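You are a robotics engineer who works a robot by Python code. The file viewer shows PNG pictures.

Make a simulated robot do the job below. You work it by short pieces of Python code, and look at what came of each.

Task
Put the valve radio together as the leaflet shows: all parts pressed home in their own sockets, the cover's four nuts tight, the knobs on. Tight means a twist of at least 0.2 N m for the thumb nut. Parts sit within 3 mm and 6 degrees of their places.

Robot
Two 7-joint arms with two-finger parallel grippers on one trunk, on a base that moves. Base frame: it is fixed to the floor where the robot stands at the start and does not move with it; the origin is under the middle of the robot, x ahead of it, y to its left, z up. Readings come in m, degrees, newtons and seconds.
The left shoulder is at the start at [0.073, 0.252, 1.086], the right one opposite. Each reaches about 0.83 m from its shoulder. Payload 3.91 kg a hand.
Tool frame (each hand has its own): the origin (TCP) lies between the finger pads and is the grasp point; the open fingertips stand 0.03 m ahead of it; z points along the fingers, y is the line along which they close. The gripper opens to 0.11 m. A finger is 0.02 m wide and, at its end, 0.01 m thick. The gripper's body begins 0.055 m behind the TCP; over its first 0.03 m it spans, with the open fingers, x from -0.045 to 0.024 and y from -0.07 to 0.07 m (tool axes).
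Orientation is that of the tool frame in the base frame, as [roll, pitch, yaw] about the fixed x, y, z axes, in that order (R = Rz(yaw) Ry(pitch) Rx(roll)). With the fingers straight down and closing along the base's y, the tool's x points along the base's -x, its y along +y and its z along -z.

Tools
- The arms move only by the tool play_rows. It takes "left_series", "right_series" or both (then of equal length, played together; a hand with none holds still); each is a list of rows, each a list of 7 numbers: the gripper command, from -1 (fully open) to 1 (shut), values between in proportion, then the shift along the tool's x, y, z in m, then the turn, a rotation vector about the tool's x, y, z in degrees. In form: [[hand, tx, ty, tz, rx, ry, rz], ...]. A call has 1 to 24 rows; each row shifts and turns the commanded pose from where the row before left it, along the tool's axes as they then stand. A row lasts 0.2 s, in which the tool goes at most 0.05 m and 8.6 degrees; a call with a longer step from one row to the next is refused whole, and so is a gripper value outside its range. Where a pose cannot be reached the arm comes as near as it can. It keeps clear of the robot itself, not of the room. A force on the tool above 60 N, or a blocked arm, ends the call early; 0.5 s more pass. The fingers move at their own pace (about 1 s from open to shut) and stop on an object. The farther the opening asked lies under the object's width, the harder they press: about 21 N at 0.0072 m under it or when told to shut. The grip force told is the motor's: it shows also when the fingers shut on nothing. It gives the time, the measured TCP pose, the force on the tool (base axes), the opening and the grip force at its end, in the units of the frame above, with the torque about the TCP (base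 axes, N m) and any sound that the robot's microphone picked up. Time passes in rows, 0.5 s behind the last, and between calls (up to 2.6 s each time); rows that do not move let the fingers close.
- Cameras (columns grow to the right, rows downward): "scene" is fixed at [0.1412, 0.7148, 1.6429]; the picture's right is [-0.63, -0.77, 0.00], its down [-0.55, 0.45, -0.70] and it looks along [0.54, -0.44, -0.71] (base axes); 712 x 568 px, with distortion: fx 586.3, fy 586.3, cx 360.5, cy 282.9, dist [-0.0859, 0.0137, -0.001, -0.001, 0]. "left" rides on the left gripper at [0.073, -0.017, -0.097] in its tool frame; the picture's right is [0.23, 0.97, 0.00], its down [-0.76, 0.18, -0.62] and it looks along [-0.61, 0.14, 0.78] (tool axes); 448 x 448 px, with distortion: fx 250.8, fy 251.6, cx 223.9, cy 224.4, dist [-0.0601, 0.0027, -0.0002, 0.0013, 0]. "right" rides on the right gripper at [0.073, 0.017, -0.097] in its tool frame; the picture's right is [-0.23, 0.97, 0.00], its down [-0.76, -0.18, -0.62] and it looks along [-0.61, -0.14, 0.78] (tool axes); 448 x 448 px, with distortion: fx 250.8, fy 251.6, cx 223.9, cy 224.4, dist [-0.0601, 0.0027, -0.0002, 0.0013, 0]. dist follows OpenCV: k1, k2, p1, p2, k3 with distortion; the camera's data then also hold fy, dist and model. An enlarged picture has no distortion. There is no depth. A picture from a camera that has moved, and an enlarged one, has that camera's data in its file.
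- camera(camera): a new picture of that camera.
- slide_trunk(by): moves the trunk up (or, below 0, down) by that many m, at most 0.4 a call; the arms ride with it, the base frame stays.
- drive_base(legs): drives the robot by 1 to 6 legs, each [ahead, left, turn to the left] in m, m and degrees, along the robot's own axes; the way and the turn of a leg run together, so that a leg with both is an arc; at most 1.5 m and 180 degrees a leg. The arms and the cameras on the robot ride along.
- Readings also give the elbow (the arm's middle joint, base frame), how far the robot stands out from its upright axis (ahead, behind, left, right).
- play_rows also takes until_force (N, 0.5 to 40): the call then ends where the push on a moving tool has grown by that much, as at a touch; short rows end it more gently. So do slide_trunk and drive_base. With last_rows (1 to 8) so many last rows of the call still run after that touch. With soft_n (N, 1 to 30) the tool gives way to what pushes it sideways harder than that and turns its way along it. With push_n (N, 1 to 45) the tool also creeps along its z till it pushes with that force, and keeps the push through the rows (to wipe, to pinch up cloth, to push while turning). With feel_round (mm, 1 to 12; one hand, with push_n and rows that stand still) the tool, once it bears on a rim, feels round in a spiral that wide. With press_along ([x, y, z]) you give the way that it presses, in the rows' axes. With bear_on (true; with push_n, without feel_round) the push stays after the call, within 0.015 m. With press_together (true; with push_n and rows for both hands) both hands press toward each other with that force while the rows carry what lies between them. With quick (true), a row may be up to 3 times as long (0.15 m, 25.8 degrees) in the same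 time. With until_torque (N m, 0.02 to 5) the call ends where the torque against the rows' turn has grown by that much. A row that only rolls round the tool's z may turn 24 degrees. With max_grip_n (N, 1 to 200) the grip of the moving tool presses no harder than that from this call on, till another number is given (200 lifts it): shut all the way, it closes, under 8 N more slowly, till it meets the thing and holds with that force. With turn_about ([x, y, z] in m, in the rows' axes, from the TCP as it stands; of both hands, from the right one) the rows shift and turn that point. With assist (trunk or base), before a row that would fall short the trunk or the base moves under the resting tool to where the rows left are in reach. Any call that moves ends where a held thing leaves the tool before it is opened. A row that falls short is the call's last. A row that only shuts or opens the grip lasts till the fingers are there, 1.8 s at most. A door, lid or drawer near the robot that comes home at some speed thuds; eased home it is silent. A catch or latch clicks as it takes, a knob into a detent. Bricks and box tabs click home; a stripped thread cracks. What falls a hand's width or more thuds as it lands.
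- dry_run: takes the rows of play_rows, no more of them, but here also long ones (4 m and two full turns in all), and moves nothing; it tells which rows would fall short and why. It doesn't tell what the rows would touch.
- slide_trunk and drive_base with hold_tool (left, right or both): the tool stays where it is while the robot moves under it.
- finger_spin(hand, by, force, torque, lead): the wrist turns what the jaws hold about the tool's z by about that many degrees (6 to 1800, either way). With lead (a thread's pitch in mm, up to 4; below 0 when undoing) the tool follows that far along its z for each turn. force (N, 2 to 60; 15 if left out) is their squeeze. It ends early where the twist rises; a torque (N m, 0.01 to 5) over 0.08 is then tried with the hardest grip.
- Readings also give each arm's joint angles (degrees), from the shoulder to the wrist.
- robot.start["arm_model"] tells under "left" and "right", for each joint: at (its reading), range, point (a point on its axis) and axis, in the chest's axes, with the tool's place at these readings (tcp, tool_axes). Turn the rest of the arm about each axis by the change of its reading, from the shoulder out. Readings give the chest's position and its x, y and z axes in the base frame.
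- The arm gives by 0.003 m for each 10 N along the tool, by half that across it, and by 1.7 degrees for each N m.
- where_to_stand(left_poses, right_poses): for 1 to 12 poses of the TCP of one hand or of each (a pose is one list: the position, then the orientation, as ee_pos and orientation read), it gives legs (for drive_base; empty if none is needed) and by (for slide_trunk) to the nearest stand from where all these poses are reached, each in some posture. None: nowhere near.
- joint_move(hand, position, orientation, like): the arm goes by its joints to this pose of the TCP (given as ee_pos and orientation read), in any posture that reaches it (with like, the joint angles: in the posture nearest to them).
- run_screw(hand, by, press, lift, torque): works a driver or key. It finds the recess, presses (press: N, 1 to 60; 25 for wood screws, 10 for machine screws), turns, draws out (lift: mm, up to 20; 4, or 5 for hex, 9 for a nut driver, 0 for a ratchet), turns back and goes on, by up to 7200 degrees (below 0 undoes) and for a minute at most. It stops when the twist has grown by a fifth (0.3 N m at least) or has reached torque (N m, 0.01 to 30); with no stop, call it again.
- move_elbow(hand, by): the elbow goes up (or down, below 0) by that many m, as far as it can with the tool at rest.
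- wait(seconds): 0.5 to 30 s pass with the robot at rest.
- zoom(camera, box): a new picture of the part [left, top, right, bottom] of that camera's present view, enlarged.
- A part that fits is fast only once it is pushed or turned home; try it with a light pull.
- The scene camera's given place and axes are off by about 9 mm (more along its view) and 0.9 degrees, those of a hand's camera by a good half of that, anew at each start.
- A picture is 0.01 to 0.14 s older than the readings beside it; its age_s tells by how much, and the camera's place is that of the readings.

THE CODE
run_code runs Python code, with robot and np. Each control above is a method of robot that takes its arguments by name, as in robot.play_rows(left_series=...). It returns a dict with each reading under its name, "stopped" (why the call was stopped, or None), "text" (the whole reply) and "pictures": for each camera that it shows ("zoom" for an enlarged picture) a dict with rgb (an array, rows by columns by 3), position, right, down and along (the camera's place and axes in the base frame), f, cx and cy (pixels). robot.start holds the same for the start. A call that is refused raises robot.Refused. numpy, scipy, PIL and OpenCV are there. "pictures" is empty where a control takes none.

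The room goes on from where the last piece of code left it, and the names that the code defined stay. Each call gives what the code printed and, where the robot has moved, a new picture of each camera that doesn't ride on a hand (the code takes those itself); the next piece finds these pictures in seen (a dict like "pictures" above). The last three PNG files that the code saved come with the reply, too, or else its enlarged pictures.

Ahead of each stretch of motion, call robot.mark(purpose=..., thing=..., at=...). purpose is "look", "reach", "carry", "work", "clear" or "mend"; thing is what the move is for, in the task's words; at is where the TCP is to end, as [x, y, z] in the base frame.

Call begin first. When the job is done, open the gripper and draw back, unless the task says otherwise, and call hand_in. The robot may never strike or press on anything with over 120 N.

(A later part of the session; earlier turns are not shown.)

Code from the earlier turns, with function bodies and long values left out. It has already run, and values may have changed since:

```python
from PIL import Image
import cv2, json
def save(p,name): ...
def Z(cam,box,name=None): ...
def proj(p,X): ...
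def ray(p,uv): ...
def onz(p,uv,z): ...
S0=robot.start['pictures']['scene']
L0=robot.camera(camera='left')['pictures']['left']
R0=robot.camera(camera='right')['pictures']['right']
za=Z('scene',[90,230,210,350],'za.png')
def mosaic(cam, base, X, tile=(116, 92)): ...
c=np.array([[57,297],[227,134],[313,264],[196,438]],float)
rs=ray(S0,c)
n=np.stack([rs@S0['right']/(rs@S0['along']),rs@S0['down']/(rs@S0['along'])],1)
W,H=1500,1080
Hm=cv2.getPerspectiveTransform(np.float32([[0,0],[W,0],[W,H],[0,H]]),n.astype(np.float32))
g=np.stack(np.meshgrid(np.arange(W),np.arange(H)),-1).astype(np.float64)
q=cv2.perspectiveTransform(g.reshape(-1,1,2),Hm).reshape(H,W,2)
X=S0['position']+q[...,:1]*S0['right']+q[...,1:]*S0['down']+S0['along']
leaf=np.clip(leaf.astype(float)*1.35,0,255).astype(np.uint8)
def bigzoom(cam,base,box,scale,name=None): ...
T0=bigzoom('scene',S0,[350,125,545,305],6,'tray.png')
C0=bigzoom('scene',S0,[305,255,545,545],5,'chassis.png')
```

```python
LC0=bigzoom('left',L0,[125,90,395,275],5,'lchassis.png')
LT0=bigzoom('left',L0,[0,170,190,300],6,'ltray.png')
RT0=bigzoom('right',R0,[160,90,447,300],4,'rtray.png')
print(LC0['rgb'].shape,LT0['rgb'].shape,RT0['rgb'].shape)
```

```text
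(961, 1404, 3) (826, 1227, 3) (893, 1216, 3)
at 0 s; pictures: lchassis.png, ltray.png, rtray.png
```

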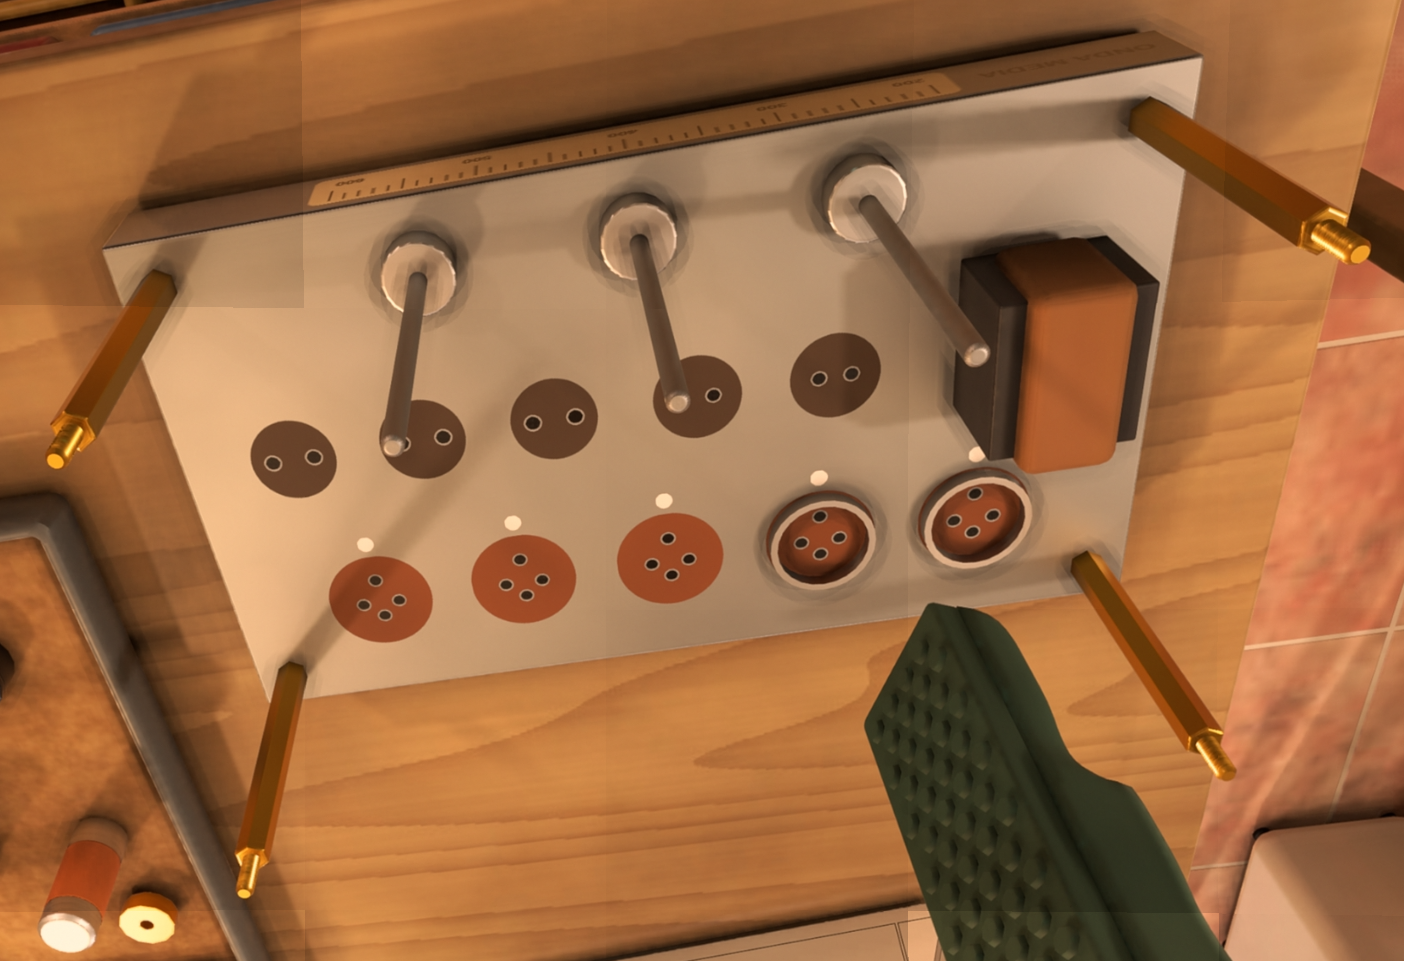

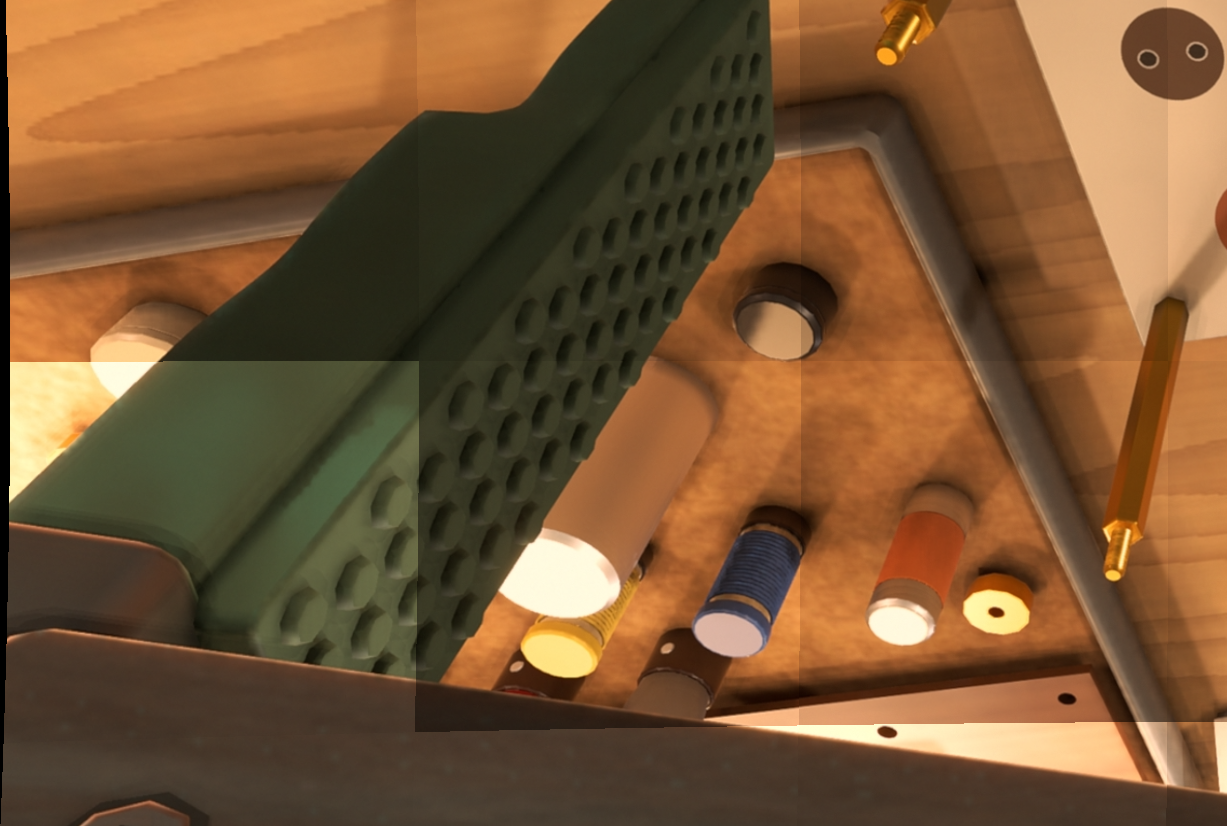

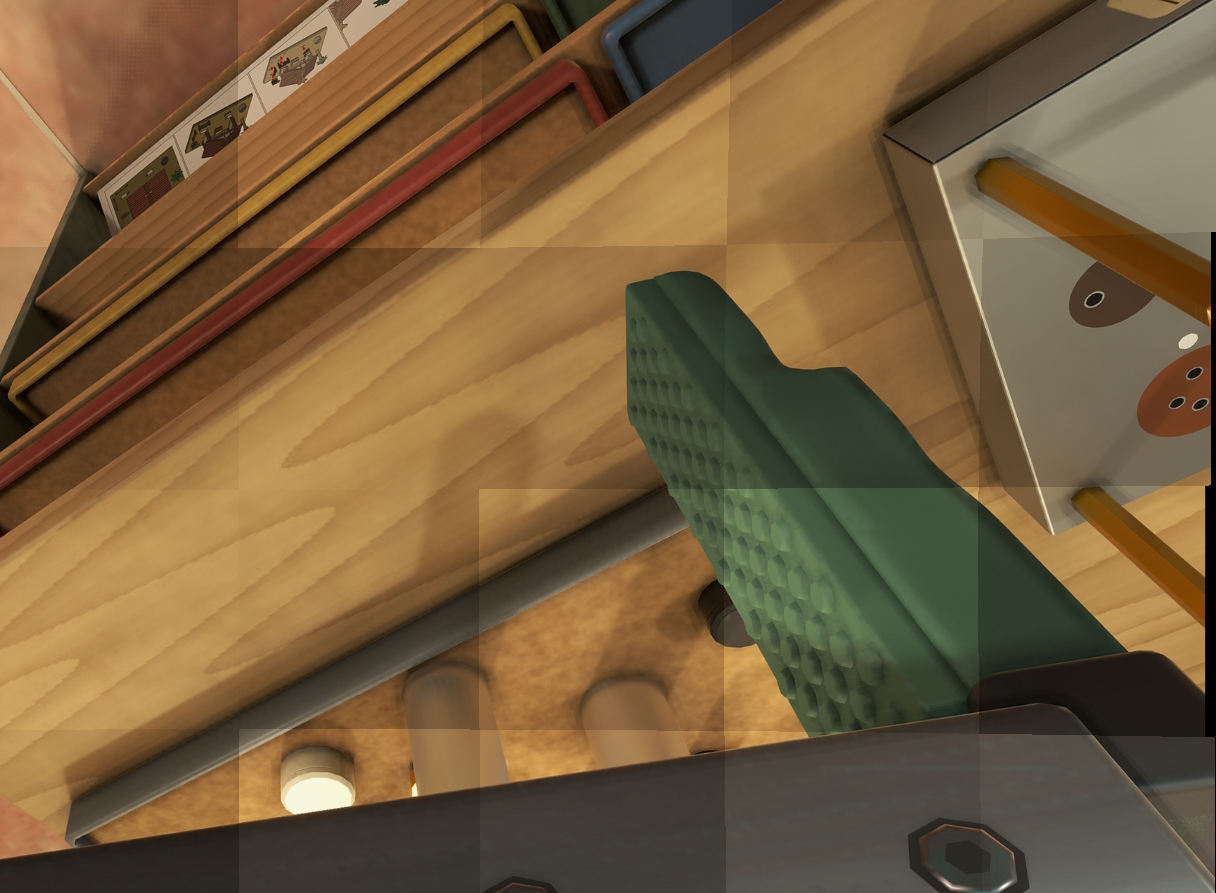

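```python
from scipy.spatial.transform import Rotation as Rot
from scipy.optimize import least_squares
np.set_printoptions(precision=4,suppress=True,linewidth=160)
def tri(obs):
    A=np.zeros((3,3)); b=np.zeros(3); L=[]
    for p,uv in obs:
        r=ray(p,uv)[0]; M=np.eye(3)-np.outer(r,r); A+=M; b+=M@p['position']; L.append((M,p['position']))
    X=np.linalg.solve(A,b)
    return X, max(np.linalg.norm(M@(X-c)) for M,c in L)
def blob(p,uv,r=12,dark=True,ch=None):
    g=p['rgb'].astype(float); g=g.mean(2) if ch is None else g[...,ch]
    u,v=uv
    for it in range(3):
        iu,iv=int(round(u)),int(round(v))
        w=g[iv-r:iv+r+1,iu-r:iu+r+1]
        w=cv2.GaussianBlur(w,(0,0),0.7)
        c=w[r-1:r+2,r-1:r+2].mean()
        th=(c+(np.percentile(w,85) if dark else np.percentile(w,25)))/2
        m=((w<th) if dark else (w>th)).astype(np.uint8)
        n,lab=cv2.connectedComponents(m,connectivity=4)
        if lab[r,r]==0: return np.array(uv,float)
        ys,xs=np.nonzero(lab==lab[r,r])
        un,vn=iu-r+xs.mean(),iv-r+ys.mean()
        if np.hypot(un-uv[0],vn-uv[1])>r*0.4: return np.array(uv,float)
        u,v=un,vn
    return np.array([u,v])
oC={'d1':(370.5,1016),'d2':(457.5,862.5),'d3':(537.5,720.5),'d4':(612,589.5),'d5':(681,467),
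'v1f':(321,991),'v1b':(271,966),'v1l':(277.5,995),'v1r':(301,956),
'v2f':(409,839.5),'v2b':(360.5,816.5),'v2l':(368,843),'v2r':(389,807),
'v3f':(490.5,699.5),'v3b':(443.5,678),'v3l':(451,702.5),'v3r':(470.5,669),
'v4f':(566,569.5),'v4b':(520,549.5),'v4l':(528,572.5),'v4r':(546,541.5),
'v5f':(636.5,449),'v5b':(591.5,430),'v5l':(599.5,452),'v5r':(616.5,423),
'c1l':(559.5,950),'c1r':(575.5,919.5),'c2l':(625,824.5),'c2r':(640,796.5),'c3l':(688,705),'c3r':(707,669),'c4l':(745.5,594.5),'c4r':(763.5,561.5),'c5l':(800,491.5),'c5r':(817,460),
'pBL':(116,829),'pFL':(703,1117),'pBR':(616.5,73),'s1':(807,812),'s2':(903,610),'s3':(989.5,431)}
oL={'d2':(819,478),'d3':(664,501),'d4':(513,523),'d5':(365.5,545),
'v1f':(975,494),'v1b':(972.5,532),'v1l':(992.5,515.5),'v1r':(954,520.5),
'v2f':(820,516.5),'v2b':(820.5,553.5),'v2l':(839,537.5),'v2r':(801,542.5),
'v3f':(668,538.5),'v3b':(671.5,574.5),'v3l':(689,559),'v3r':(652,564),
'v4f':(520,559.5),'v4b':(526.5,595),'v4l':(542.5,579.5),'v4r':(506,584.5),
'v5f':(375.5,580.5),'v5b':(385,615.5),'v5l':(399.5,600),'v5r':(363.5,605),
'c1l':(852,373.5),'c1r':(819,379),'c2l':(713,395),'c3l':(575.5,416.5),'c3r':(533,423),'c4l':(443.5,437),'c5l':(314,457.5),'c5r':(273.5,463.5),
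'pBL':(1225,773),'pFL':(1358,253),'pBR':(245,892),'pFR':(55,461),'s1':(978,354),'s2':(678,402),'s3':(393.5,445.5)}
def refine(p,o,r=11):
    out={}
    for k,uv in o.items():
        if k[0]=='d': out[k]=blob(p,uv,int(r*1.5),False)
        elif k[0] in 'vc': out[k]=blob(p,uv,r,True)
        else: out[k]=np.array(uv,float)
    return out
oC=refine(C0,oC); oL=refine(LC0,oL)
for k in oC:
    if k in oL: print(k,*tri([(C0,oC[k]),(LC0,oL[k])]),oC[k],oL[k])
```

```text
d2 [0.4613 0.3892 0.8822] 0.005225430365065551 [457.528  862.3566] [818.4346 477.0514]
d3 [0.4823 0.3378 0.8831] 0.005555504191376068 [537.3561 720.3636] [663.5648 500.5026]
d4 [0.5029 0.2867 0.8841] 0.005758033366003273 [611.4322 589.1398] [512.3968 522.4656]
d5 [0.5231 0.2359 0.8858] 0.005962882999704572 [680.4886 466.9132] [364.8042 544.2751]
v1f [0.4549 0.4467 0.8821] 0.004861837735675855 [320.6333 990.92  ] [974.6122 492.9796]
v1b [0.4698 0.4528 0.8825] 0.004837768150305124 [270.4514 965.8611] [971.9028 531.4861]
v1l [0.4616 0.457  0.8824] 0.004771505571153925 [277.223  994.5743] [992.4714 514.6286]
v1r [0.467  0.444  0.8824] 0.004877635862483301 [300.3214 955.2714] [953.1714 520.3714]
v2f [0.4759 0.3953 0.8828] 0.005238895042143452 [408.8106 839.3864] [819.3448 515.9655]
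v2b [0.4907 0.4014 0.8833] 0.005161094164653614 [359.975  816.0917] [820.0441 553.4559]
v2l [0.4826 0.4056 0.8831] 0.00516945342211056 [367.0794 842.7381] [838.8406 537.2899]
v2r [0.4879 0.3927 0.8832] 0.005191791797860266 [388.425  806.4583] [800.75 542.5 ]
v3f [0.4967 0.3439 0.8837] 0.005498425332428975 [490.177  699.0177] [667.5217 538.058 ]
v3b [0.5113 0.3501 0.8843] 0.005417890974963407 [443.1038 677.5472] [671.4308 574.4769]
v3l [0.5034 0.3542 0.884 ] 0.005402939352779157 [450.4182 702.2364] [688.5692 558.5231]
v3r [0.5085 0.3414 0.8842] 0.005485373399421019 [470.3173 668.8558] [651.5231 563.8154]
v4f [0.5172 0.2929 0.8848] 0.00572466748577777 [565.6289 569.4021] [519.5    559.2647]
v4b [0.5318 0.299  0.8853] 0.005613818298065631 [519.6915 549.4894] [526.3279 594.7377]
v4l [0.5239 0.3031 0.885 ] 0.005611657655867149 [527.4167 572.3229] [541.9524 579.1905]
v4r [0.529  0.2904 0.8853] 0.005686594058673956 [545.7253 541.2747] [505.6825 584.4444]
v5f [0.5373 0.2421 0.8865] 0.0058954218342920075 [635.9286 448.6548] [374.9848 580.0606]
v5b [0.552  0.2483 0.8869] 0.005801951600169039 [590.95   430.0875] [384.5439 614.9474]
v5l [0.544  0.2524 0.8866] 0.0057762391003998185 [598.9259 451.2346] [398.8387 599.6935]
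v5r [0.5491 0.2397 0.887 ] 0.005816418094839832 [616.0641 422.3462] [363.3443 604.623 ]
c1l [0.4222 0.3854 0.8812] 0.005244878789083709 [559.0719 949.6115] [851.3333 373.3854]
c1r [0.4264 0.3753 0.8812] 0.005297069376513812 [574.8667 919.437 ] [818.5474 378.4   ]
c2l [0.4399 0.3422 0.8815] 0.0054929529654659795 [624.8952 824.3468] [713.0889 394.6556]
c3l [0.4579 0.298  0.8821] 0.005748288299966682 [687.7417 704.5497] [574.9256 416.0744]
c3r [0.4635 0.2843 0.8823] 0.0058026191365010355 [706.4437 668.669 ] [532.4309 422.626 ]
c4l [0.4752 0.2551 0.8831] 0.00598022394418363 [745.4403 594.5672] [442.8512 436.6777]
c5l [0.4923 0.2125 0.8846] 0.006186524722601861 [799.6612 491.157 ] [313.6609 456.913 ]
c5r [0.4977 0.1989 0.885 ] 0.006241057788622464 [816.2655 459.6106] [272.8036 463.0536]
pBL [0.4723 0.4995 1.0019] 0.00470976231502196 [116. 829.] [1225.  773.]
pFL [0.3265 0.4407 0.9996] 0.004867131590418498 [ 703. 1117.] [1358.  253.]
pBR [0.5824 0.219  1.0102] 0.004987383757148601 [616.5  73. ] [245. 892.]
s1 [0.3659 0.3652 1.0049] 0.005321440230636027 [807. 812.] [978. 354.]
s2 [0.3926 0.3008 1.0055] 0.005904170670601282 [903. 610.] [678. 402.]
s3 [0.4181 0.237  1.0068] 0.006379192502629855 [989.5 431. ] [393.5 445.5]
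at 0 s; pictures: none, as the robot has not moved
```

```python
FL0=bigzoom('left',L0,[60,140,380,260],4,'fl.png')
FR0=bigzoom('right',R0,[60,130,380,270],4,'fr.png')
FS0=bigzoom('scene',S0,[490,230,600,340],6,'fs.png')
def toolR(o): return Rot.from_euler('xyz',o,degrees=True).as_matrix()
st=robot.start
for h,p in (('left',FL0),('right',FR0)):
    R=toolR(st[h+'_orientation']); t=np.array(st[h+'_ee_pos'])
    pts=np.array([[sx*0.01,sy*0.055,0.03] for sy in (-1,1) for sx in (-1,1)])
    print(h,proj(p,pts@R.T+t))
    print('scene',proj(FS0,pts@R.T+t))
    print('cam in tool',R.T@(p['position']-t),R.T@p['right'],R.T@p['down'],R.T@p['along'])
```

```text
left [[ 298.969   195.6915]
 [ 298.415    64.712 ]
 [1013.817   334.7309]
 [1072.3054  228.887 ]]
scene [[539.8475 215.4071]
 [626.0297 270.5903]
 [177.7181 478.8613]
 [264.4142 542.7746]]
cam in tool [ 0.0722 -0.0179 -0.0959] [0.2262 0.9741 0.0018] [-0.7641  0.1786 -0.6199] [-0.6042  0.1389  0.7847]
right [[ 359.5452  371.4044]
 [ 302.5116  265.837 ]
 [1071.8026  235.4335]
 [1073.5059  104.9903]]
scene [[1218.5521 -169.132 ]
 [1293.9852 -130.4576]
 [ 976.7258   10.3875]
 [1053.449    53.6861]]
cam in tool [ 0.0727  0.0168 -0.0967] [-0.2242  0.9745  0.0016] [-0.7634 -0.1747 -0.6218] [-0.6057 -0.1406  0.7832]
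at 0 s; pictures: fl.png, fr.png, fs.png
```

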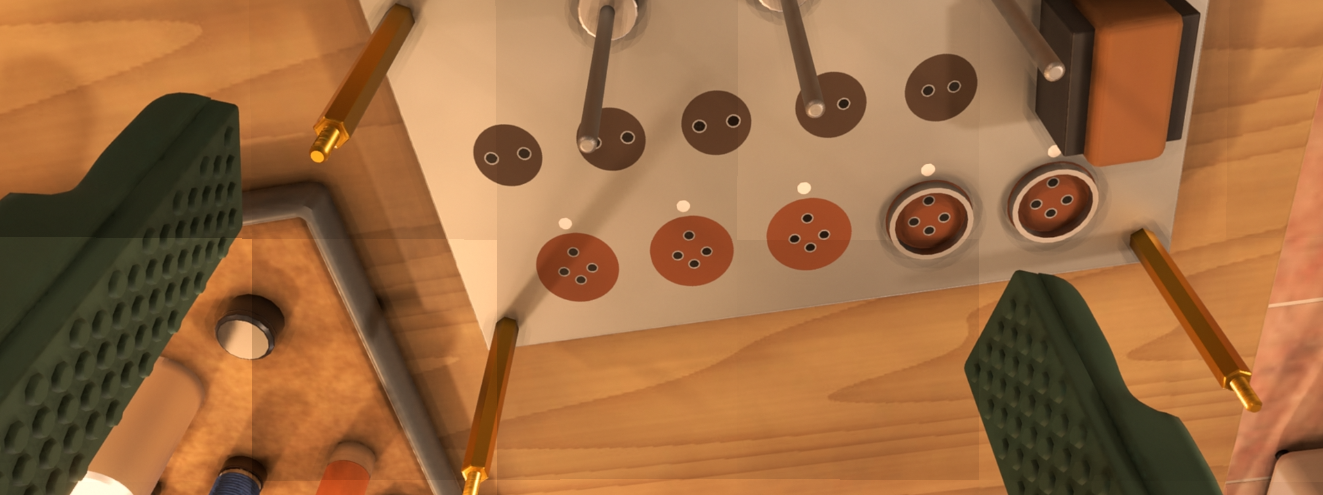

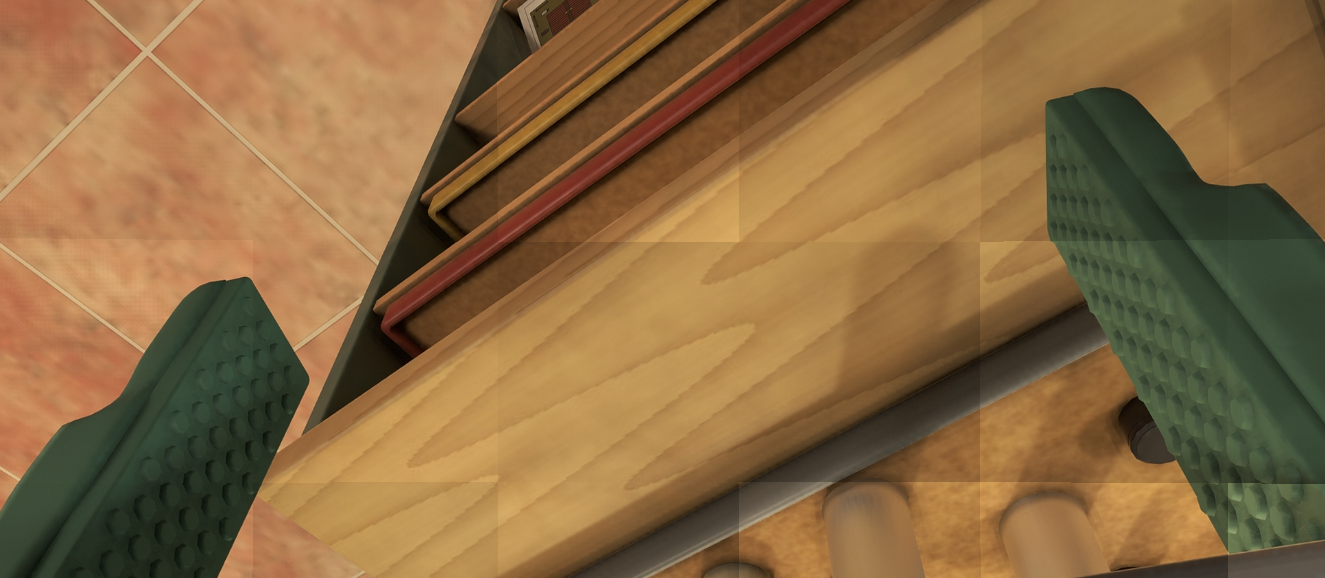

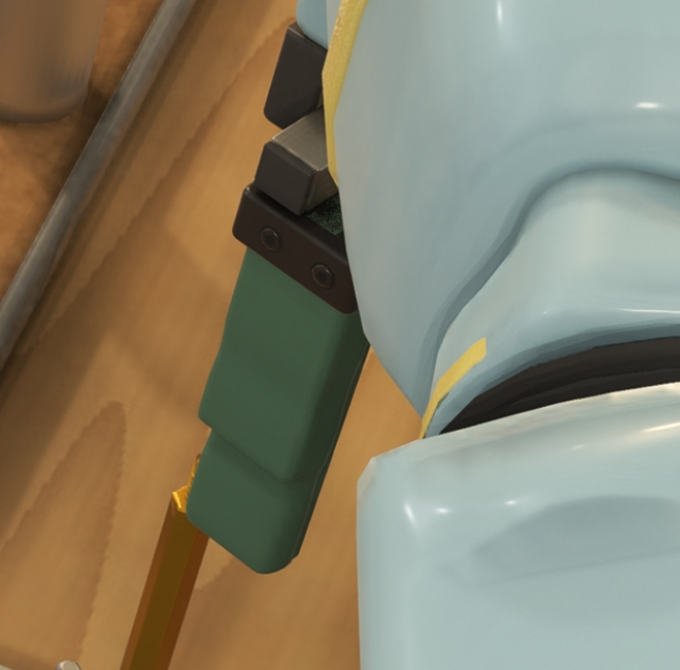

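```python
import copy
SHOTS={}  # name -> dict(cam, pos, R(3x3 columns right,down,along))
OBS=[]    # (shot, point, normalized xy, sigma(normalized))
def camR(p):
    R=np.stack([p['right'],p['down'],p['along']],1); u,s,vt=np.linalg.svd(R); return u@vt
def addshot(name,cam,p): SHOTS[name]=dict(cam=cam,pos=np.array(p['position']),R=camR(p))
def norm_xy(p,uv):
    r=ray(p,uv)[0]; v=np.linalg.solve(np.stack([p['right'],p['down'],p['along']],1),r); return v[:2]/v[2]
def addobs(shot,p,o,sig=1.0):
    for k,uv in o.items():
        OBS.append((shot,k,norm_xy(p,uv),sig/p['f']))
addshot('S0','scene',S0); addshot('L0','left',L0); addshot('R0','right',R0)
addobs('S0',C0,{k:v for k,v in oC.items() if k[0] in 'dvc'},0.6)
addobs('S0',C0,{k:v for k,v in oC.items() if k[0] not in 'dvc'},1.5)
addobs('L0',LC0,{k:v for k,v in oL.items() if k[0] in 'dvc'},0.6)
addobs('L0',LC0,{k:v for k,v in oL.items() if k[0] not in 'dvc'},1.5)
addobs('S0',C0,{'kFR':(1087,489),'kBR':(567,283),'kFL':(683,1403),'kBL':(63,1077),'bFL':(673,1452)},2.5)
addobs('L0',LC0,{'kFR':(103,248),'kFL':(1201,57),'bFL':(1150,31),'bFR':(140,210)},2.5)
addobs('R0',RT0,refine(RT0,{'c5r':(1094,298),'d5':(1188,341),'v5f':(1194,373),'v5r':(1177,403),'v5b':(1200,404)}),1.0)
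addobs('R0',RT0,{'kFR':(934,163),'kBR':(1053,533),'bFR':(884,134)},2.5)
addobs('S0',T0,{'TknobA':(646,908),'TcapA':(328,720),'Tblue':(417,612),'Tyellow':(500,498),'Tnut1':(172,796),'Hs1':(96,603),'HFL':(2,758),'Dgrey':(362,553),'Dred':(442,448),'TcanA':(648,569)},2)
addobs('L0',LT0,{'TknobA':(778,329),'TcapA':(901,624),'Tblue':(728,634),'Tyellow':(559,653),'Tnut1':(996,612),'Hs1':(887,732),'HFL':(1067,699),'Dgrey':(667,648),'Dred':(516,667),'TcanA':(557,578)},2)
# nominal mounts
MOUNT={'left':(np.array([0.073,-0.017,-0.097]),),'right':(np.array([0.073,0.017,-0.097]),)}
def mountR(sg):
    a=np.array([-0.605,0.141*sg,0.7836]); a/=np.linalg.norm(a)
    r=np.array([0.2270*sg,0.9739,0]); r-=a*(r@a); r/=np.linalg.norm(r)
    return np.stack([r,np.cross(a,r),a],1)
MR={'left':mountR(1),'right':mountR(-1)}; MT={'left':np.array([0.073,-0.017,-0.097]),'right':np.array([0.073,0.017,-0.097])}
print(MR)
FOBS=[] # cam, sx, sy, opening, xy, sig
def addf(cam,p,w,o,sig=3):
    for (sx,sy),uv in o.items(): FOBS.append((cam,sx,sy,w,norm_xy(p,uv),sig/p['f']))
addf('left',FL0,0.11,{(1,-1):(238,105),(-1,-1):(242,224),(1,1):(1017,270),(-1,1):(965,369)})
addf('right',FR0,0.11,{(1,-1):(248,278),(-1,-1):(309,379),(1,1):(1046,102),(-1,1):(1049,232)})
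CAMS=['scene','left','right']
CAL={c:np.zeros(6) for c in CAMS}; PTS={}; SD={}
FP=np.array([0.01,0.03,0.0])
def level_groups(names):
    return [[n for n in names if n[0] in 'dvck' and not n.startswith('cap')],[n for n in names if n[0]=='p'],[n for n in names if n[0]=='s' and len(n)==2],[n for n in names if n[0]=='H'],[n for n in names if n[0]=='b' and len(n)==3]]
def BA(verbose=True,shot_sig=(0.0004,0.07)):
    global FP
    cnt={}
    for s,k,xy,sg in OBS: cnt.setdefault(k,set()).add(s)
    lg0=level_groups(list(cnt))
    names=[k for k in cnt if len(cnt[k])>1 or any(k in g for g in lg0[:2])]
    lg=[g for g in level_groups(names) if len(g)>1]
    idx={k:i for i,k in enumerate(names)}
    shots=[s for s in SHOTS if SHOTS[s]['cam']!='scene']; sidx={s:i for i,s in enumerate(shots)}
    O=[o for o in OBS if o[1] in idx]
    P0=[]
    for k in names:
        if k in PTS: P0.append(PTS[k]); continue
        A=np.zeros((3,3)); b=np.zeros(3)
        for s,kk,xy,sg in O:
            if kk==k:
                r=SHOTS[s]['R']@np.r_[xy,1]; r/=np.linalg.norm(r); M=np.eye(3)-np.outer(r,r); A+=M; b+=M@SHOTS[s]['pos']
        A[2,2]+=1e-5; b[2]+=1e-5*(1.0 if k[0]=='p' else 0.88)
        P0.append(np.linalg.solve(A,b))
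    x0=np.concatenate([CAL[c] for c in CAMS]+[FP]+[SD.get(s,np.zeros(6)) for s in shots]+[np.ravel(P0)])
    ns=len(shots); allsh=list(SHOTS)
    oi=np.array([idx[o[1]] for o in O]); osh=np.array([allsh.index(o[0]) for o in O]); oxy=np.array([o[2] for o in O]); osg=np.array([o[3] for o in O])
    def unpack(x): return {c:x[6*i:6*i+6] for i,c in enumerate(CAMS)},x[18:21],x[21:21+6*ns].reshape(-1,6),x[21+6*ns:].reshape(-1,3)
    def res(x):
        cal,fp,sd,P=unpack(x); Rs=[];ts=[]
        cR={c:Rot.from_rotvec(cal[c][3:]).as_matrix() for c in CAMS}
        sR=Rot.from_rotvec(sd[:,3:]).as_matrix()
        for s in allsh:
            sh=SHOTS[s]; c=cal[sh['cam']]
            R=sh['R']@cR[sh['cam']]; t=sh['pos']+sh['R']@c[:3]
            if s in sidx: R=sR[sidx[s]]@R; t=t+sd[sidx[s],:3]
            Rs.append(R); ts.append(t)
        Rs=np.array(Rs)[osh]; ts=np.array(ts)[osh]
        v=np.einsum('nij,ni->nj',Rs,P[oi]-ts)
        out=[((v[:,:2]/v[:,2:]-oxy)/osg[:,None]).ravel()]
        for cam,sx,sy,w,xy,sg in FOBS:
            X=np.array([sx*fp[0],sy*(w/2+fp[2]),fp[1]])
            v=(MR[cam]@cR[cam]).T@(X-MT[cam]-MR[cam]@cal[cam][:3]); out.append((v[:2]/v[2]-xy)/sg)
        out.append((fp-[0.01,0.03,0])/[0.001,0.001,0.001])
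        out.append(cal['scene']/np.r_[0.006,0.006,0.009,[np.radians(0.7)]*3])
        for c in ('left','right'): out.append(cal[c]/np.r_[0.004,0.004,0.005,[np.radians(0.4)]*3])
        out.append((sd/np.r_[[shot_sig[0]]*3,[np.radians(shot_sig[1])]*3]).ravel())
        for g in lg:
            z=P[[idx[k] for k in g],2]; out.append((z-z.mean())/0.00015)
        return np.concatenate(out)
    r=least_squares(res,x0,x_scale=0.001,loss='soft_l1',f_scale=2.0)
    cal,FP,sd,P=unpack(r.x)
    for c in CAMS: CAL[c]=cal[c].copy()
    for s in shots: SD[s]=sd[sidx[s]].copy()
    for k in names: PTS[k]=P[idx[k]].copy()
    cov=np.linalg.pinv(r.jac.T@r.jac); sg=np.sqrt(np.diag(cov))
    rr=res(r.x); e=np.hypot(*rr[:2*len(O)].reshape(-1,2).T)
    if verbose:
        for i,c in enumerate(CAMS): print(c,(cal[c][:3]*1000).round(1),np.degrees(cal[c][3:]).round(2),'+-',(sg[6*i:6*i+3]*1000).round(1),np.degrees(sg[6*i+3:6*i+6]).round(2))
        print('fp',FP,'rms',np.sqrt((e**2).mean()).round(2),'finger res',rr[2*len(O):2*len(O)+2*len(FOBS)].round(1))
        print('worst',[(O[i][0],O[i][1],e[i].round(1)) for i in np.argsort(-e)[:6]])
        print('shots',{s:(np.r_[SD[s][:3]*1000,np.degrees(SD[s][3:])].round(2)).tolist() for s in shots})
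    return {k:sg[21+6*ns+3*idx[k]:21+6*ns+3*idx[k]+3] for k in names}
def cor(p,cam,shot=None):
    q=dict(p); R=camR(p); c=CAL[cam]
    t=p['position']+R@c[:3]; R=R@Rot.from_rotvec(c[3:]).as_matrix()
    if shot in SD: R=Rot.from_rotvec(SD[shot][3:]).as_matrix()@R; t=t+SD[shot][:3]
    q.update(position=t,right=R[:,0],down=R[:,1],along=R[:,2]); return q
sg=BA()
for k in PTS: print(k,PTS[k],(sg[k]*1000).round(1))
```

```text
{'left': array([[ 0.227 , -0.7632, -0.605 ],
       [ 0.9739,  0.1779,  0.141 ],
       [ 0.    , -0.6212,  0.7836]]), 'right': array([[-0.227 , -0.7632, -0.605 ],
       [ 0.9739, -0.1779, -0.141 ],
       [-0.    , -0.6212,  0.7836]])}
scene [-0.4  1.7 -3.2] [ 0.01 -0.62 -1.06] +- [3.  2.2 4.2] [0.13 0.18 0.16]
left [ 5.6 -5.3 -0.1] [ 0.05  0.38 -0.44] +- [0.5 0.8 2.2] [0.15 0.17 0.15]
right [ 6.3 -0.5  5. ] [ 0.1  -0.29  0.34] +- [0.7 0.9 2.2] [0.25 0.22 0.16]
fp [0.0095 0.0297 0.0006] rms 0.46 finger res [ 0.1 -0.2  0.   0.4  0.1  0.2 -0.  -0.6  0.1 -0.1  0.1  0.4  0.1  0.  -0.2 -0.3]
worst [('L0', 'bFR', np.float64(2.2)), ('R0', 'bFR', np.float64(1.6)), ('S0', 'TcanA', np.float64(1.3)), ('L0', 'TcanA', np.float64(1.1)), ('R0', 'kBR', np.float64(1.0)), ('S0', 'kFR', np.float64(0.9))]
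shots {'L0': [0.01, -0.02, 0.0, -0.0, -0.0, 0.01], 'R0': [-0.0, 0.02, -0.0, 0.0, 0.0, -0.02]}
d1 [0.4366 0.4463 0.8814] [2.  1.9 3.5]
d2 [0.4586 0.3952 0.8814] [2.1 1.6 3.5]
d3 [0.4808 0.3442 0.8814] [2.2 1.4 3.5]
d4 [0.5028 0.2932 0.8814] [2.3 1.2 3.5]
d5 [0.5249 0.2421 0.8814] [2.4 1.  3.5]
v1f [0.4512 0.4526 0.8814] [2.1 1.9 3.5]
v1b [0.4661 0.459  0.8814] [2.2 2.  3.5]
v1l [0.4579 0.463  0.8814] [2.1 2.  3.5]
v1r [0.4635 0.4502 0.8814] [2.2 1.9 3.5]
v2f [0.4733 0.4016 0.8814] [2.2 1.7 3.5]
v2b [0.4882 0.408  0.8814] [2.3 1.7 3.5]
v2l [0.48   0.4121 0.8814] [2.2 1.7 3.5]
v2r [0.4855 0.3993 0.8814] [2.2 1.7 3.5]
v3f [0.4954 0.3506 0.8814] [2.3 1.4 3.5]
v3b [0.5103 0.3569 0.8814] [2.4 1.5 3.5]
v3l [0.502  0.361  0.8814] [2.3 1.5 3.5]
v3r [0.5075 0.3482 0.8814] [2.3 1.4 3.5]
v4f [0.5174 0.2995 0.8814] [2.4 1.2 3.5]
v4b [0.5323 0.3059 0.8814] [2.5 1.3 3.5]
v4l [0.524  0.3099 0.8814] [2.4 1.3 3.5]
v4r [0.5296 0.2972 0.8814] [2.4 1.2 3.5]
v5f [0.5395 0.2485 0.8814] [2.5 1.1 3.5]
v5b [0.5544 0.2549 0.8814] [2.6 1.1 3.5]
v5l [0.5462 0.2589 0.8814] [2.5 1.1 3.5]
v5r [0.5517 0.2461 0.8814] [2.6 1.1 3.5]
c1l [0.4192 0.3907 0.8814] [1.9 1.5 3.5]
c1r [0.4235 0.3807 0.8814] [1.9 1.5 3.5]
c2l [0.4377 0.3479 0.8814] [2.  1.3 3.5]
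c2r [0.4421 0.3378 0.8814] [2.  1.3 3.5]
c3l [0.4566 0.3041 0.8814] [2.  1.1 3.5]
c3r [0.4625 0.2904 0.8814] [2.1 1.1 3.5]
c4l [0.4751 0.2612 0.8814] [2.1 1.  3.5]
c4r [0.481  0.2476 0.8814] [2.2 1.  3.5]
c5l [0.4937 0.2184 0.8814] [2.2 0.9 3.5]
c5r [0.4995 0.2047 0.8814] [2.3 0.9 3.5]
pBL [0.4685 0.5064 1.0003] [2.2 2.2 2.9]
pFL [0.323  0.4441 1.0003] [1.5 1.7 2.9]
pBR [0.5908 0.2241 1.0004] [2.8 1.1 2.9]
s1 [0.3635 0.3698 1.0054] [1.6 1.3 2.9]
s2 [0.3913 0.306  1.0054] [1.7 0.9 2.9]
s3 [0.4185 0.2425 1.0054] [1.8 0.7 2.9]
pFR [0.4456 0.161  1.0003] [2.  0.8 2.9]
kFR [0.4368 0.1427 0.8814] [2.  0.9 3.5]
kBR [0.608  0.2165 0.8814] [3.  1.3 3.5]
kFL [0.3044 0.451  0.8814] [1.6 1.9 3.5]
kBL [0.4749 0.5252 0.8814] [2.4 2.5 3.5]
bFL [0.3045 0.4499 0.8442] [1.7 1.9 3.9]
bFR [0.4371 0.1446 0.8441] [2.2 1.1 3.9]
TknobA [0.6319 0.0953 0.8799] [3.4 1.7 4. ]
TcapA [0.7226 0.1497 0.9229] [3.9 1.7 3.7]
Tblue [0.7502 0.087  0.9164] [4.2 2.  3.8]
Tyellow [0.7774 0.0251 0.9157] [4.5 2.3 3.9]
Tnut1 [0.7648 0.1754 0.8751] [4.2 1.8 4. ]
Hs1 [0.8545 0.1347 0.8755] [4.7 2.1 3.8]
HFL [0.8123 0.2079 0.8755] [4.4 1.9 3.8]
Dgrey [0.8202 0.0448 0.8744] [4.8 2.4 4.1]
Dred [ 0.8466 -0.0167  0.8751] [5.1 2.8 4.2]
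TcanA [0.6906 0.0487 0.952 ] [3.8 2.  3.6]
at 0 s; pictures: none, as the robot has not moved
```

```python
Sc=cor(S0,'scene'); T0c=cor(T0,'scene'); C0c=cor(C0,'scene')
d=PTS['d5']-PTS['d1']; TH=np.arctan2(d[0],-d[1]); print(np.degrees(TH))
U=np.array([np.cos(TH),np.sin(TH),0]); V=np.array([-np.sin(TH),np.cos(TH),0]); EZ=np.array([0,0,1.])
def uv_(P): P=np.array(P); return np.stack([P@U,P@V,P[...,2]],-1)
def W_(u,v,z): return u*U+v*V+z*EZ
for k in ['d1','d2','d3','d4','d5','v1f','v1b','v1l','v1r','c1l','c1r','c2l','c2r','c3l','c3r','c4l','c4r','c5l','c5r','pBL','pBR','pFL','pFR','s1','s2','s3','kFL','kFR','kBR','kBL','TknobA','TcapA','Tblue','Tyellow','Tnut1','Hs1','HFL','Dgrey','Dred','TcanA']: print(k,uv_(PTS[k]))
def topview(pc,base,cam,u0,u1,v0,v1,z,res,name,zoomed=False):
    us=np.arange(u1,u0,-res); vs=np.arange(v1,v0,-res)
    X=us[:,None,None]*U+vs[None,:,None]*V+z*EZ
    q=proj(pc,X.reshape(-1,3)).reshape(len(us),len(vs),2).astype(np.float32)
    img=cv2.remap(pc['rgb'],q[...,0],q[...,1],cv2.INTER_CUBIC)
    for u in np.arange(np.ceil(u0*10)/10,u1,0.1):
        y=int((u1-u)/res); cv2.line(img,(0,y),(img.shape[1],y),(0,255,255),1); cv2.putText(img,'%.1f'%u,(2,y-2),0,0.5,(0,255,255),1)
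    for v in np.arange(np.ceil(v0*10)/10,v1,0.1):
        x=int((v1-v)/res); cv2.line(img,(x,0),(x,img.shape[0]),(0,255,255),1); cv2.putText(img,'%.1f'%v,(x+2,12),0,0.5,(0,255,255),1)
    Image.fromarray(img).save(name)
topview(Sc,S0,'scene',0.3,1.25,-0.75,0.55,0.85,0.001,'top.png')
```

```text
23.374606895069697
d1 [0.5778 0.2364 0.8814]
d2 [0.5778 0.1808 0.8814]
d3 [0.5779 0.1252 0.8814]
d4 [0.5778 0.0697 0.8814]
d5 [0.5778 0.014  0.8814]
v1f [0.5938 0.2364 0.8814]
v1b [0.61   0.2364 0.8814]
v1l [0.604  0.2434 0.8814]
v1r [0.6041 0.2294 0.8814]
c1l [0.5398 0.1924 0.8814]
c1r [0.5398 0.1814 0.8814]
c2l [0.5398 0.1457 0.8814]
c2r [0.5398 0.1347 0.8814]
c3l [0.5398 0.098  0.8814]
c3r [0.5398 0.0831 0.8814]
c4l [0.5398 0.0513 0.8814]
c4r [0.5398 0.0364 0.8814]
c5l [0.5398 0.0046 0.8814]
c5r [ 0.5397 -0.0103  0.8814]
pBL [0.631  0.2789 1.0003]
pBR [ 0.6312 -0.0286  1.0004]
pFL [0.4726 0.2795 1.0003]
pFR [ 0.4729 -0.029   1.0003]
s1 [0.4804 0.1952 1.0054]
s2 [0.4806 0.1257 1.0054]
s3 [0.4804 0.0565 1.0054]
kFL [0.4584 0.2932 0.8814]
kFR [ 0.4575 -0.0423  0.8814]
kBR [ 0.644  -0.0424  0.8814]
kBL [0.6443 0.2936 0.8814]
TknobA [ 0.6178 -0.1632  0.8799]
TcapA [ 0.7227 -0.1493  0.9229]
Tblue [ 0.7232 -0.2178  0.9164]
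Tyellow [ 0.7235 -0.2854  0.9157]
Tnut1 [ 0.7716 -0.1424  0.8751]
Hs1 [ 0.8379 -0.2154  0.8755]
HFL [ 0.8281 -0.1314  0.8755]
Dgrey [ 0.7707 -0.2843  0.8744]
Dred [ 0.7705 -0.3512  0.8751]
TcanA [ 0.6532 -0.2292  0.952 ]
at 0 s; pictures: top.png
```

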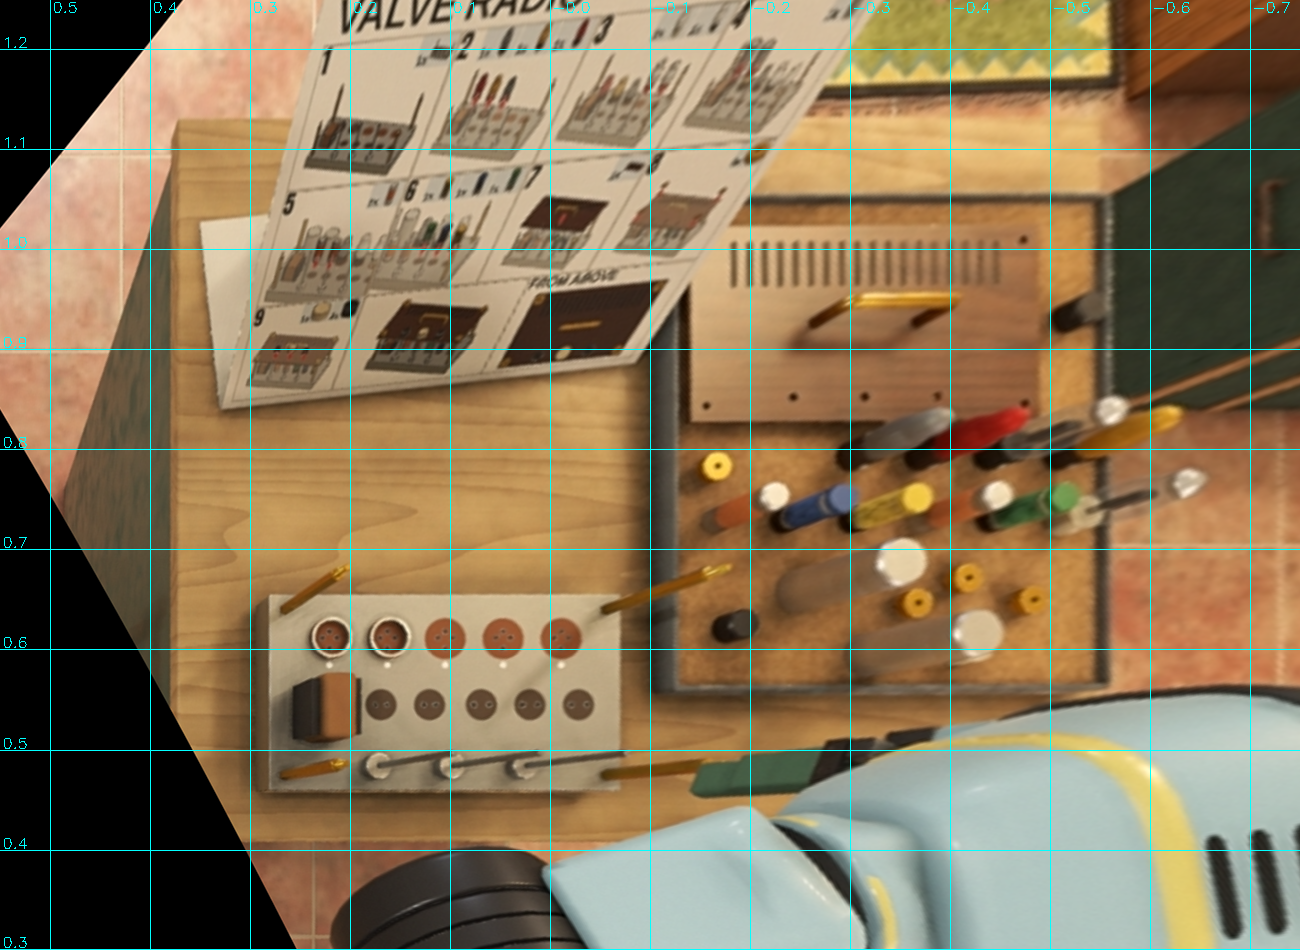

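```python
def onu(p,uv,u):
    r=ray(p,uv)[0]; t=(u-p['position']@U)/(r@U); return uv_(p['position']+t*r)
def onv(p,uv,v):
    r=ray(p,uv)[0]; t=(v-p['position']@V)/(r@V); return uv_(p['position']+t*r)
print('cam',uv_(Sc['position']))
print('grey top',onv(T0c,(332,388),-0.2850),'red top',onv(T0c,(415,285),-0.352))
for n,px,z in [('capB',(581,377),0.9229),('green',(650,290),0.916),('canB',(913,513),0.952),('nut2',(760,486),0.8751),('nut3',(775,584),0.8751),('nut4',(877,408),0.8751),('knobB',(244,129),0.8799),('Damber',(586,259),0.875),('Dgb',(516,351),0.875),('Dgt',(744,305),0.875),('HFR',(389,275),0.8755),('HBR',(21,164),0.8755),('Hs2',(188,491),0.8755),('Hs3',(273,387),0.8755)]:
    print(n,uv_(onz(T0c,px,z)[0]))
print('gb top',onv(T0c,(496,160),-0.42),'gt top',onv(T0c,(731,113),-0.4875),'amber top',onv(T0c,(563,100),-0.4875))
# base bottoms (nearest edge to the camera)
print('capA bottom',onv(T0c,(316,886),-0.1493+0.0115),'canA bottom',onv(T0c,(615,822),-0.2292+0.021),'nut1 bottom',onv(T0c,(171,845),-0.1424+0.012))
def pose(u,v,z,dy=0):
    P=W_(u,v,z); return [float(P[0]),float(P[1]),float(P[2]),180.0,0.0,float((180+np.degrees(TH)+dy+180)%360-180)]
key=[pose(0.785,-0.487,0.945),pose(0.785,-0.487,1.08),pose(0.604,0.236,0.96),pose(0.604,0.236,1.12),pose(0.91,-0.285,0.92),pose(0.91,-0.285,1.08),pose(0.92,-0.5,0.895),pose(0.473,0.279,1.03),pose(0.473,-0.029,1.03),pose(0.631,0.279,1.03)]
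for h in ('left','right'):
    for name,ks in (('all',key),('nofar',key[:4]+key[7:]),('noknob',key[:6]+key[7:])):
        r=robot.where_to_stand(**{h+'_poses':ks}); print(h,name,r['text'])
```

```text
cam [0.412  0.6034 1.644 ]
grey top [ 0.7867 -0.285   0.9382] red top [ 0.7868 -0.352   0.9387]
capB [ 0.7227 -0.3512  0.9229]
green [ 0.7241 -0.4204  0.916 ]
canB [ 0.5907 -0.2967  0.952 ]
nut2 [ 0.663  -0.3853  0.8751]
nut3 [ 0.6393 -0.3366  0.8751]
nut4 [ 0.642  -0.4489  0.8751]
knobB [ 0.9215 -0.4961  0.8799]
Damber [ 0.7706 -0.4853  0.875 ]
Dgb [ 0.7705 -0.4179  0.875 ]
Dgt [ 0.7071 -0.4861  0.875 ]
HFR [ 0.8317 -0.4388  0.8755]
HBR [ 0.99   -0.4376  0.8755]
Hs2 [ 0.8385 -0.2849  0.8755]
Hs3 [ 0.8391 -0.3541  0.8755]
gb top [ 0.7871 -0.42    0.9504] gt top [ 0.7243 -0.4875  0.9516] amber top [ 0.7882 -0.4875  0.9377]
capA bottom [ 0.7176 -0.1378  0.8642] canA bottom [ 0.6448 -0.2082  0.8669] nut1 bottom [ 0.7655 -0.1304  0.8663]
left all legs: None
by: None
left nofar legs: [[0.15, -0.225, 0.0], [0.0, 0.0, -30.0]]
by: 0.0
left noknob legs: [[0.225, -0.225, 0.0], [0.0, 0.0, -30.0]]
by: -0.1
right all legs: None
by: None
right nofar legs: [[0.15, -0.075, 0.0], [0.0, 0.0, 90.0]]
by: -0.1
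right noknob legs: [[0.15, -0.15, 0.0], [0.0, 0.0, 90.0]]
by: 0.0
at 0 s; pictures: scene
```

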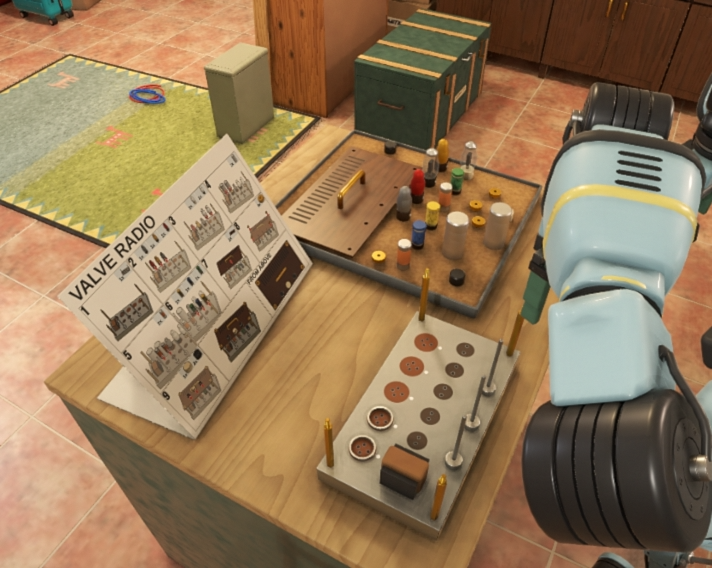

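```python
def Tof(r,h): return np.array(r[h+'_ee_pos']),toolR(r[h+'_orientation'])
def rowto(t0,R0,t1,R1,g):
    return [float(g)]+[float(x) for x in R0.T@(t1-t0)]+[float(x) for x in np.degrees(Rot.from_matrix(R0.T@R1).as_rotvec())]
t0,R0_=Tof(st,'right')
for x in (0.66,0.70,0.74,0.78,0.82,0.86,0.9,0.95):
    r=robot.dry_run(right_series=[rowto(t0,R0_,np.array([x,-0.252,0.92]),R0_,-1)])
    print(x,r['text'])
for u in (0.75,0.8,0.85,0.9,0.95,1.0,1.05):
    r=robot.where_to_stand(left_poses=[pose(u,0.05,0.92)],right_poses=[pose(u,-0.45,0.92)]); print('both',u,r['text'].replace('\n',' '))
for u in (0.85,0.9,0.95,1.0,1.05,1.1):
    r=robot.where_to_stand(right_poses=[pose(u,-0.3,0.92)]); print('right',u,r['text'].replace('\n',' '))
```

```text
0.66 every row is in reach
0.7 every row is in reach
0.74 right hand would fall short: row 1 (row 1: joint 7 at its end (1 is at the shoulder); short by 0.028 m and 0.0 degrees; no clear posture reaches the last pose from here; it does with the base 0.1 m ahead and 0.0 to the left; it does with the tool turned by [0.0, -30.0, 0.0] degrees about the base axes; with assist the robot looks for a place from which the rows are in reach)
0.78 right hand would fall short: row 1 (row 1: joint 7 at its end (1 is at the shoulder); short by 0.078 m and 0.0 degrees; no clear posture reaches the last pose from here; it does with the base 0.2 m ahead and 0.0 to the left; with assist the robot looks for a place from which the rows are in reach)
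0.82 right hand would fall short: row 1 (row 1: the arm is stretched; short by 0.127 m and 0.0 degrees; no clear posture reaches the last pose from here; it does with the base 0.2 m ahead and 0.0 to the left; with assist the robot looks for a place from which the rows are in reach)
0.86 right hand would fall short: row 1 (row 1: the arm is stretched; short by 0.173 m and 0.0 degrees; no clear posture reaches the last pose from here; it does with the base 0.2 m ahead and 0.0 to the left; with assist the robot looks for a place from which the rows are in reach)
0.9 right hand would fall short: row 1 (row 1: the arm is stretched; short by 0.217 m and 0.0 degrees; no clear posture reaches the last pose from here; it does with the base 0.3 m ahead and 0.0 to the left; with assist the robot looks for a place from which the rows are in reach)
0.95 right hand would fall short: row 1 (row 1: the arm is stretched; short by 0.273 m and 0.0 degrees; no clear posture reaches the last pose from here; it does with the base 0.3 m ahead and 0.0 to the left; with assist the robot looks for a place from which the rows are in reach)
both 0.75 legs: [[0.15, -0.075, 0.0], [0.0, 0.0, 15.0]] by: -0.1
both 0.8 legs: None by: None
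both 0.85 legs: None by: None
both 0.9 legs: None by: None
both 0.95 legs: None by: None
both 1.0 legs: None by: None
both 1.05 legs: None by: None
right 0.85 legs: [[0.15, -0.075, 0.0], [0.0, 0.0, 60.0]] by: 0.0
right 0.9 legs: [[0.225, -0.225, 0.0], [0.0, 0.0, 90.0]] by: 0.0
right 0.95 legs: [[0.225, -0.225, 0.0], [0.0, 0.0, 90.0]] by: 0.0
right 1.0 legs: [[1.2, 0.9, 0.0], [0.0, 0.0, -15.0]] by: 0.0
right 1.05 legs: [[1.2, 0.9, 0.0], [0.0, 0.0, -15.0]] by: 0.0
right 1.1 legs: [[1.2, 0.9, 0.0]] by: 0.0
at 0 s; pictures: scene
```

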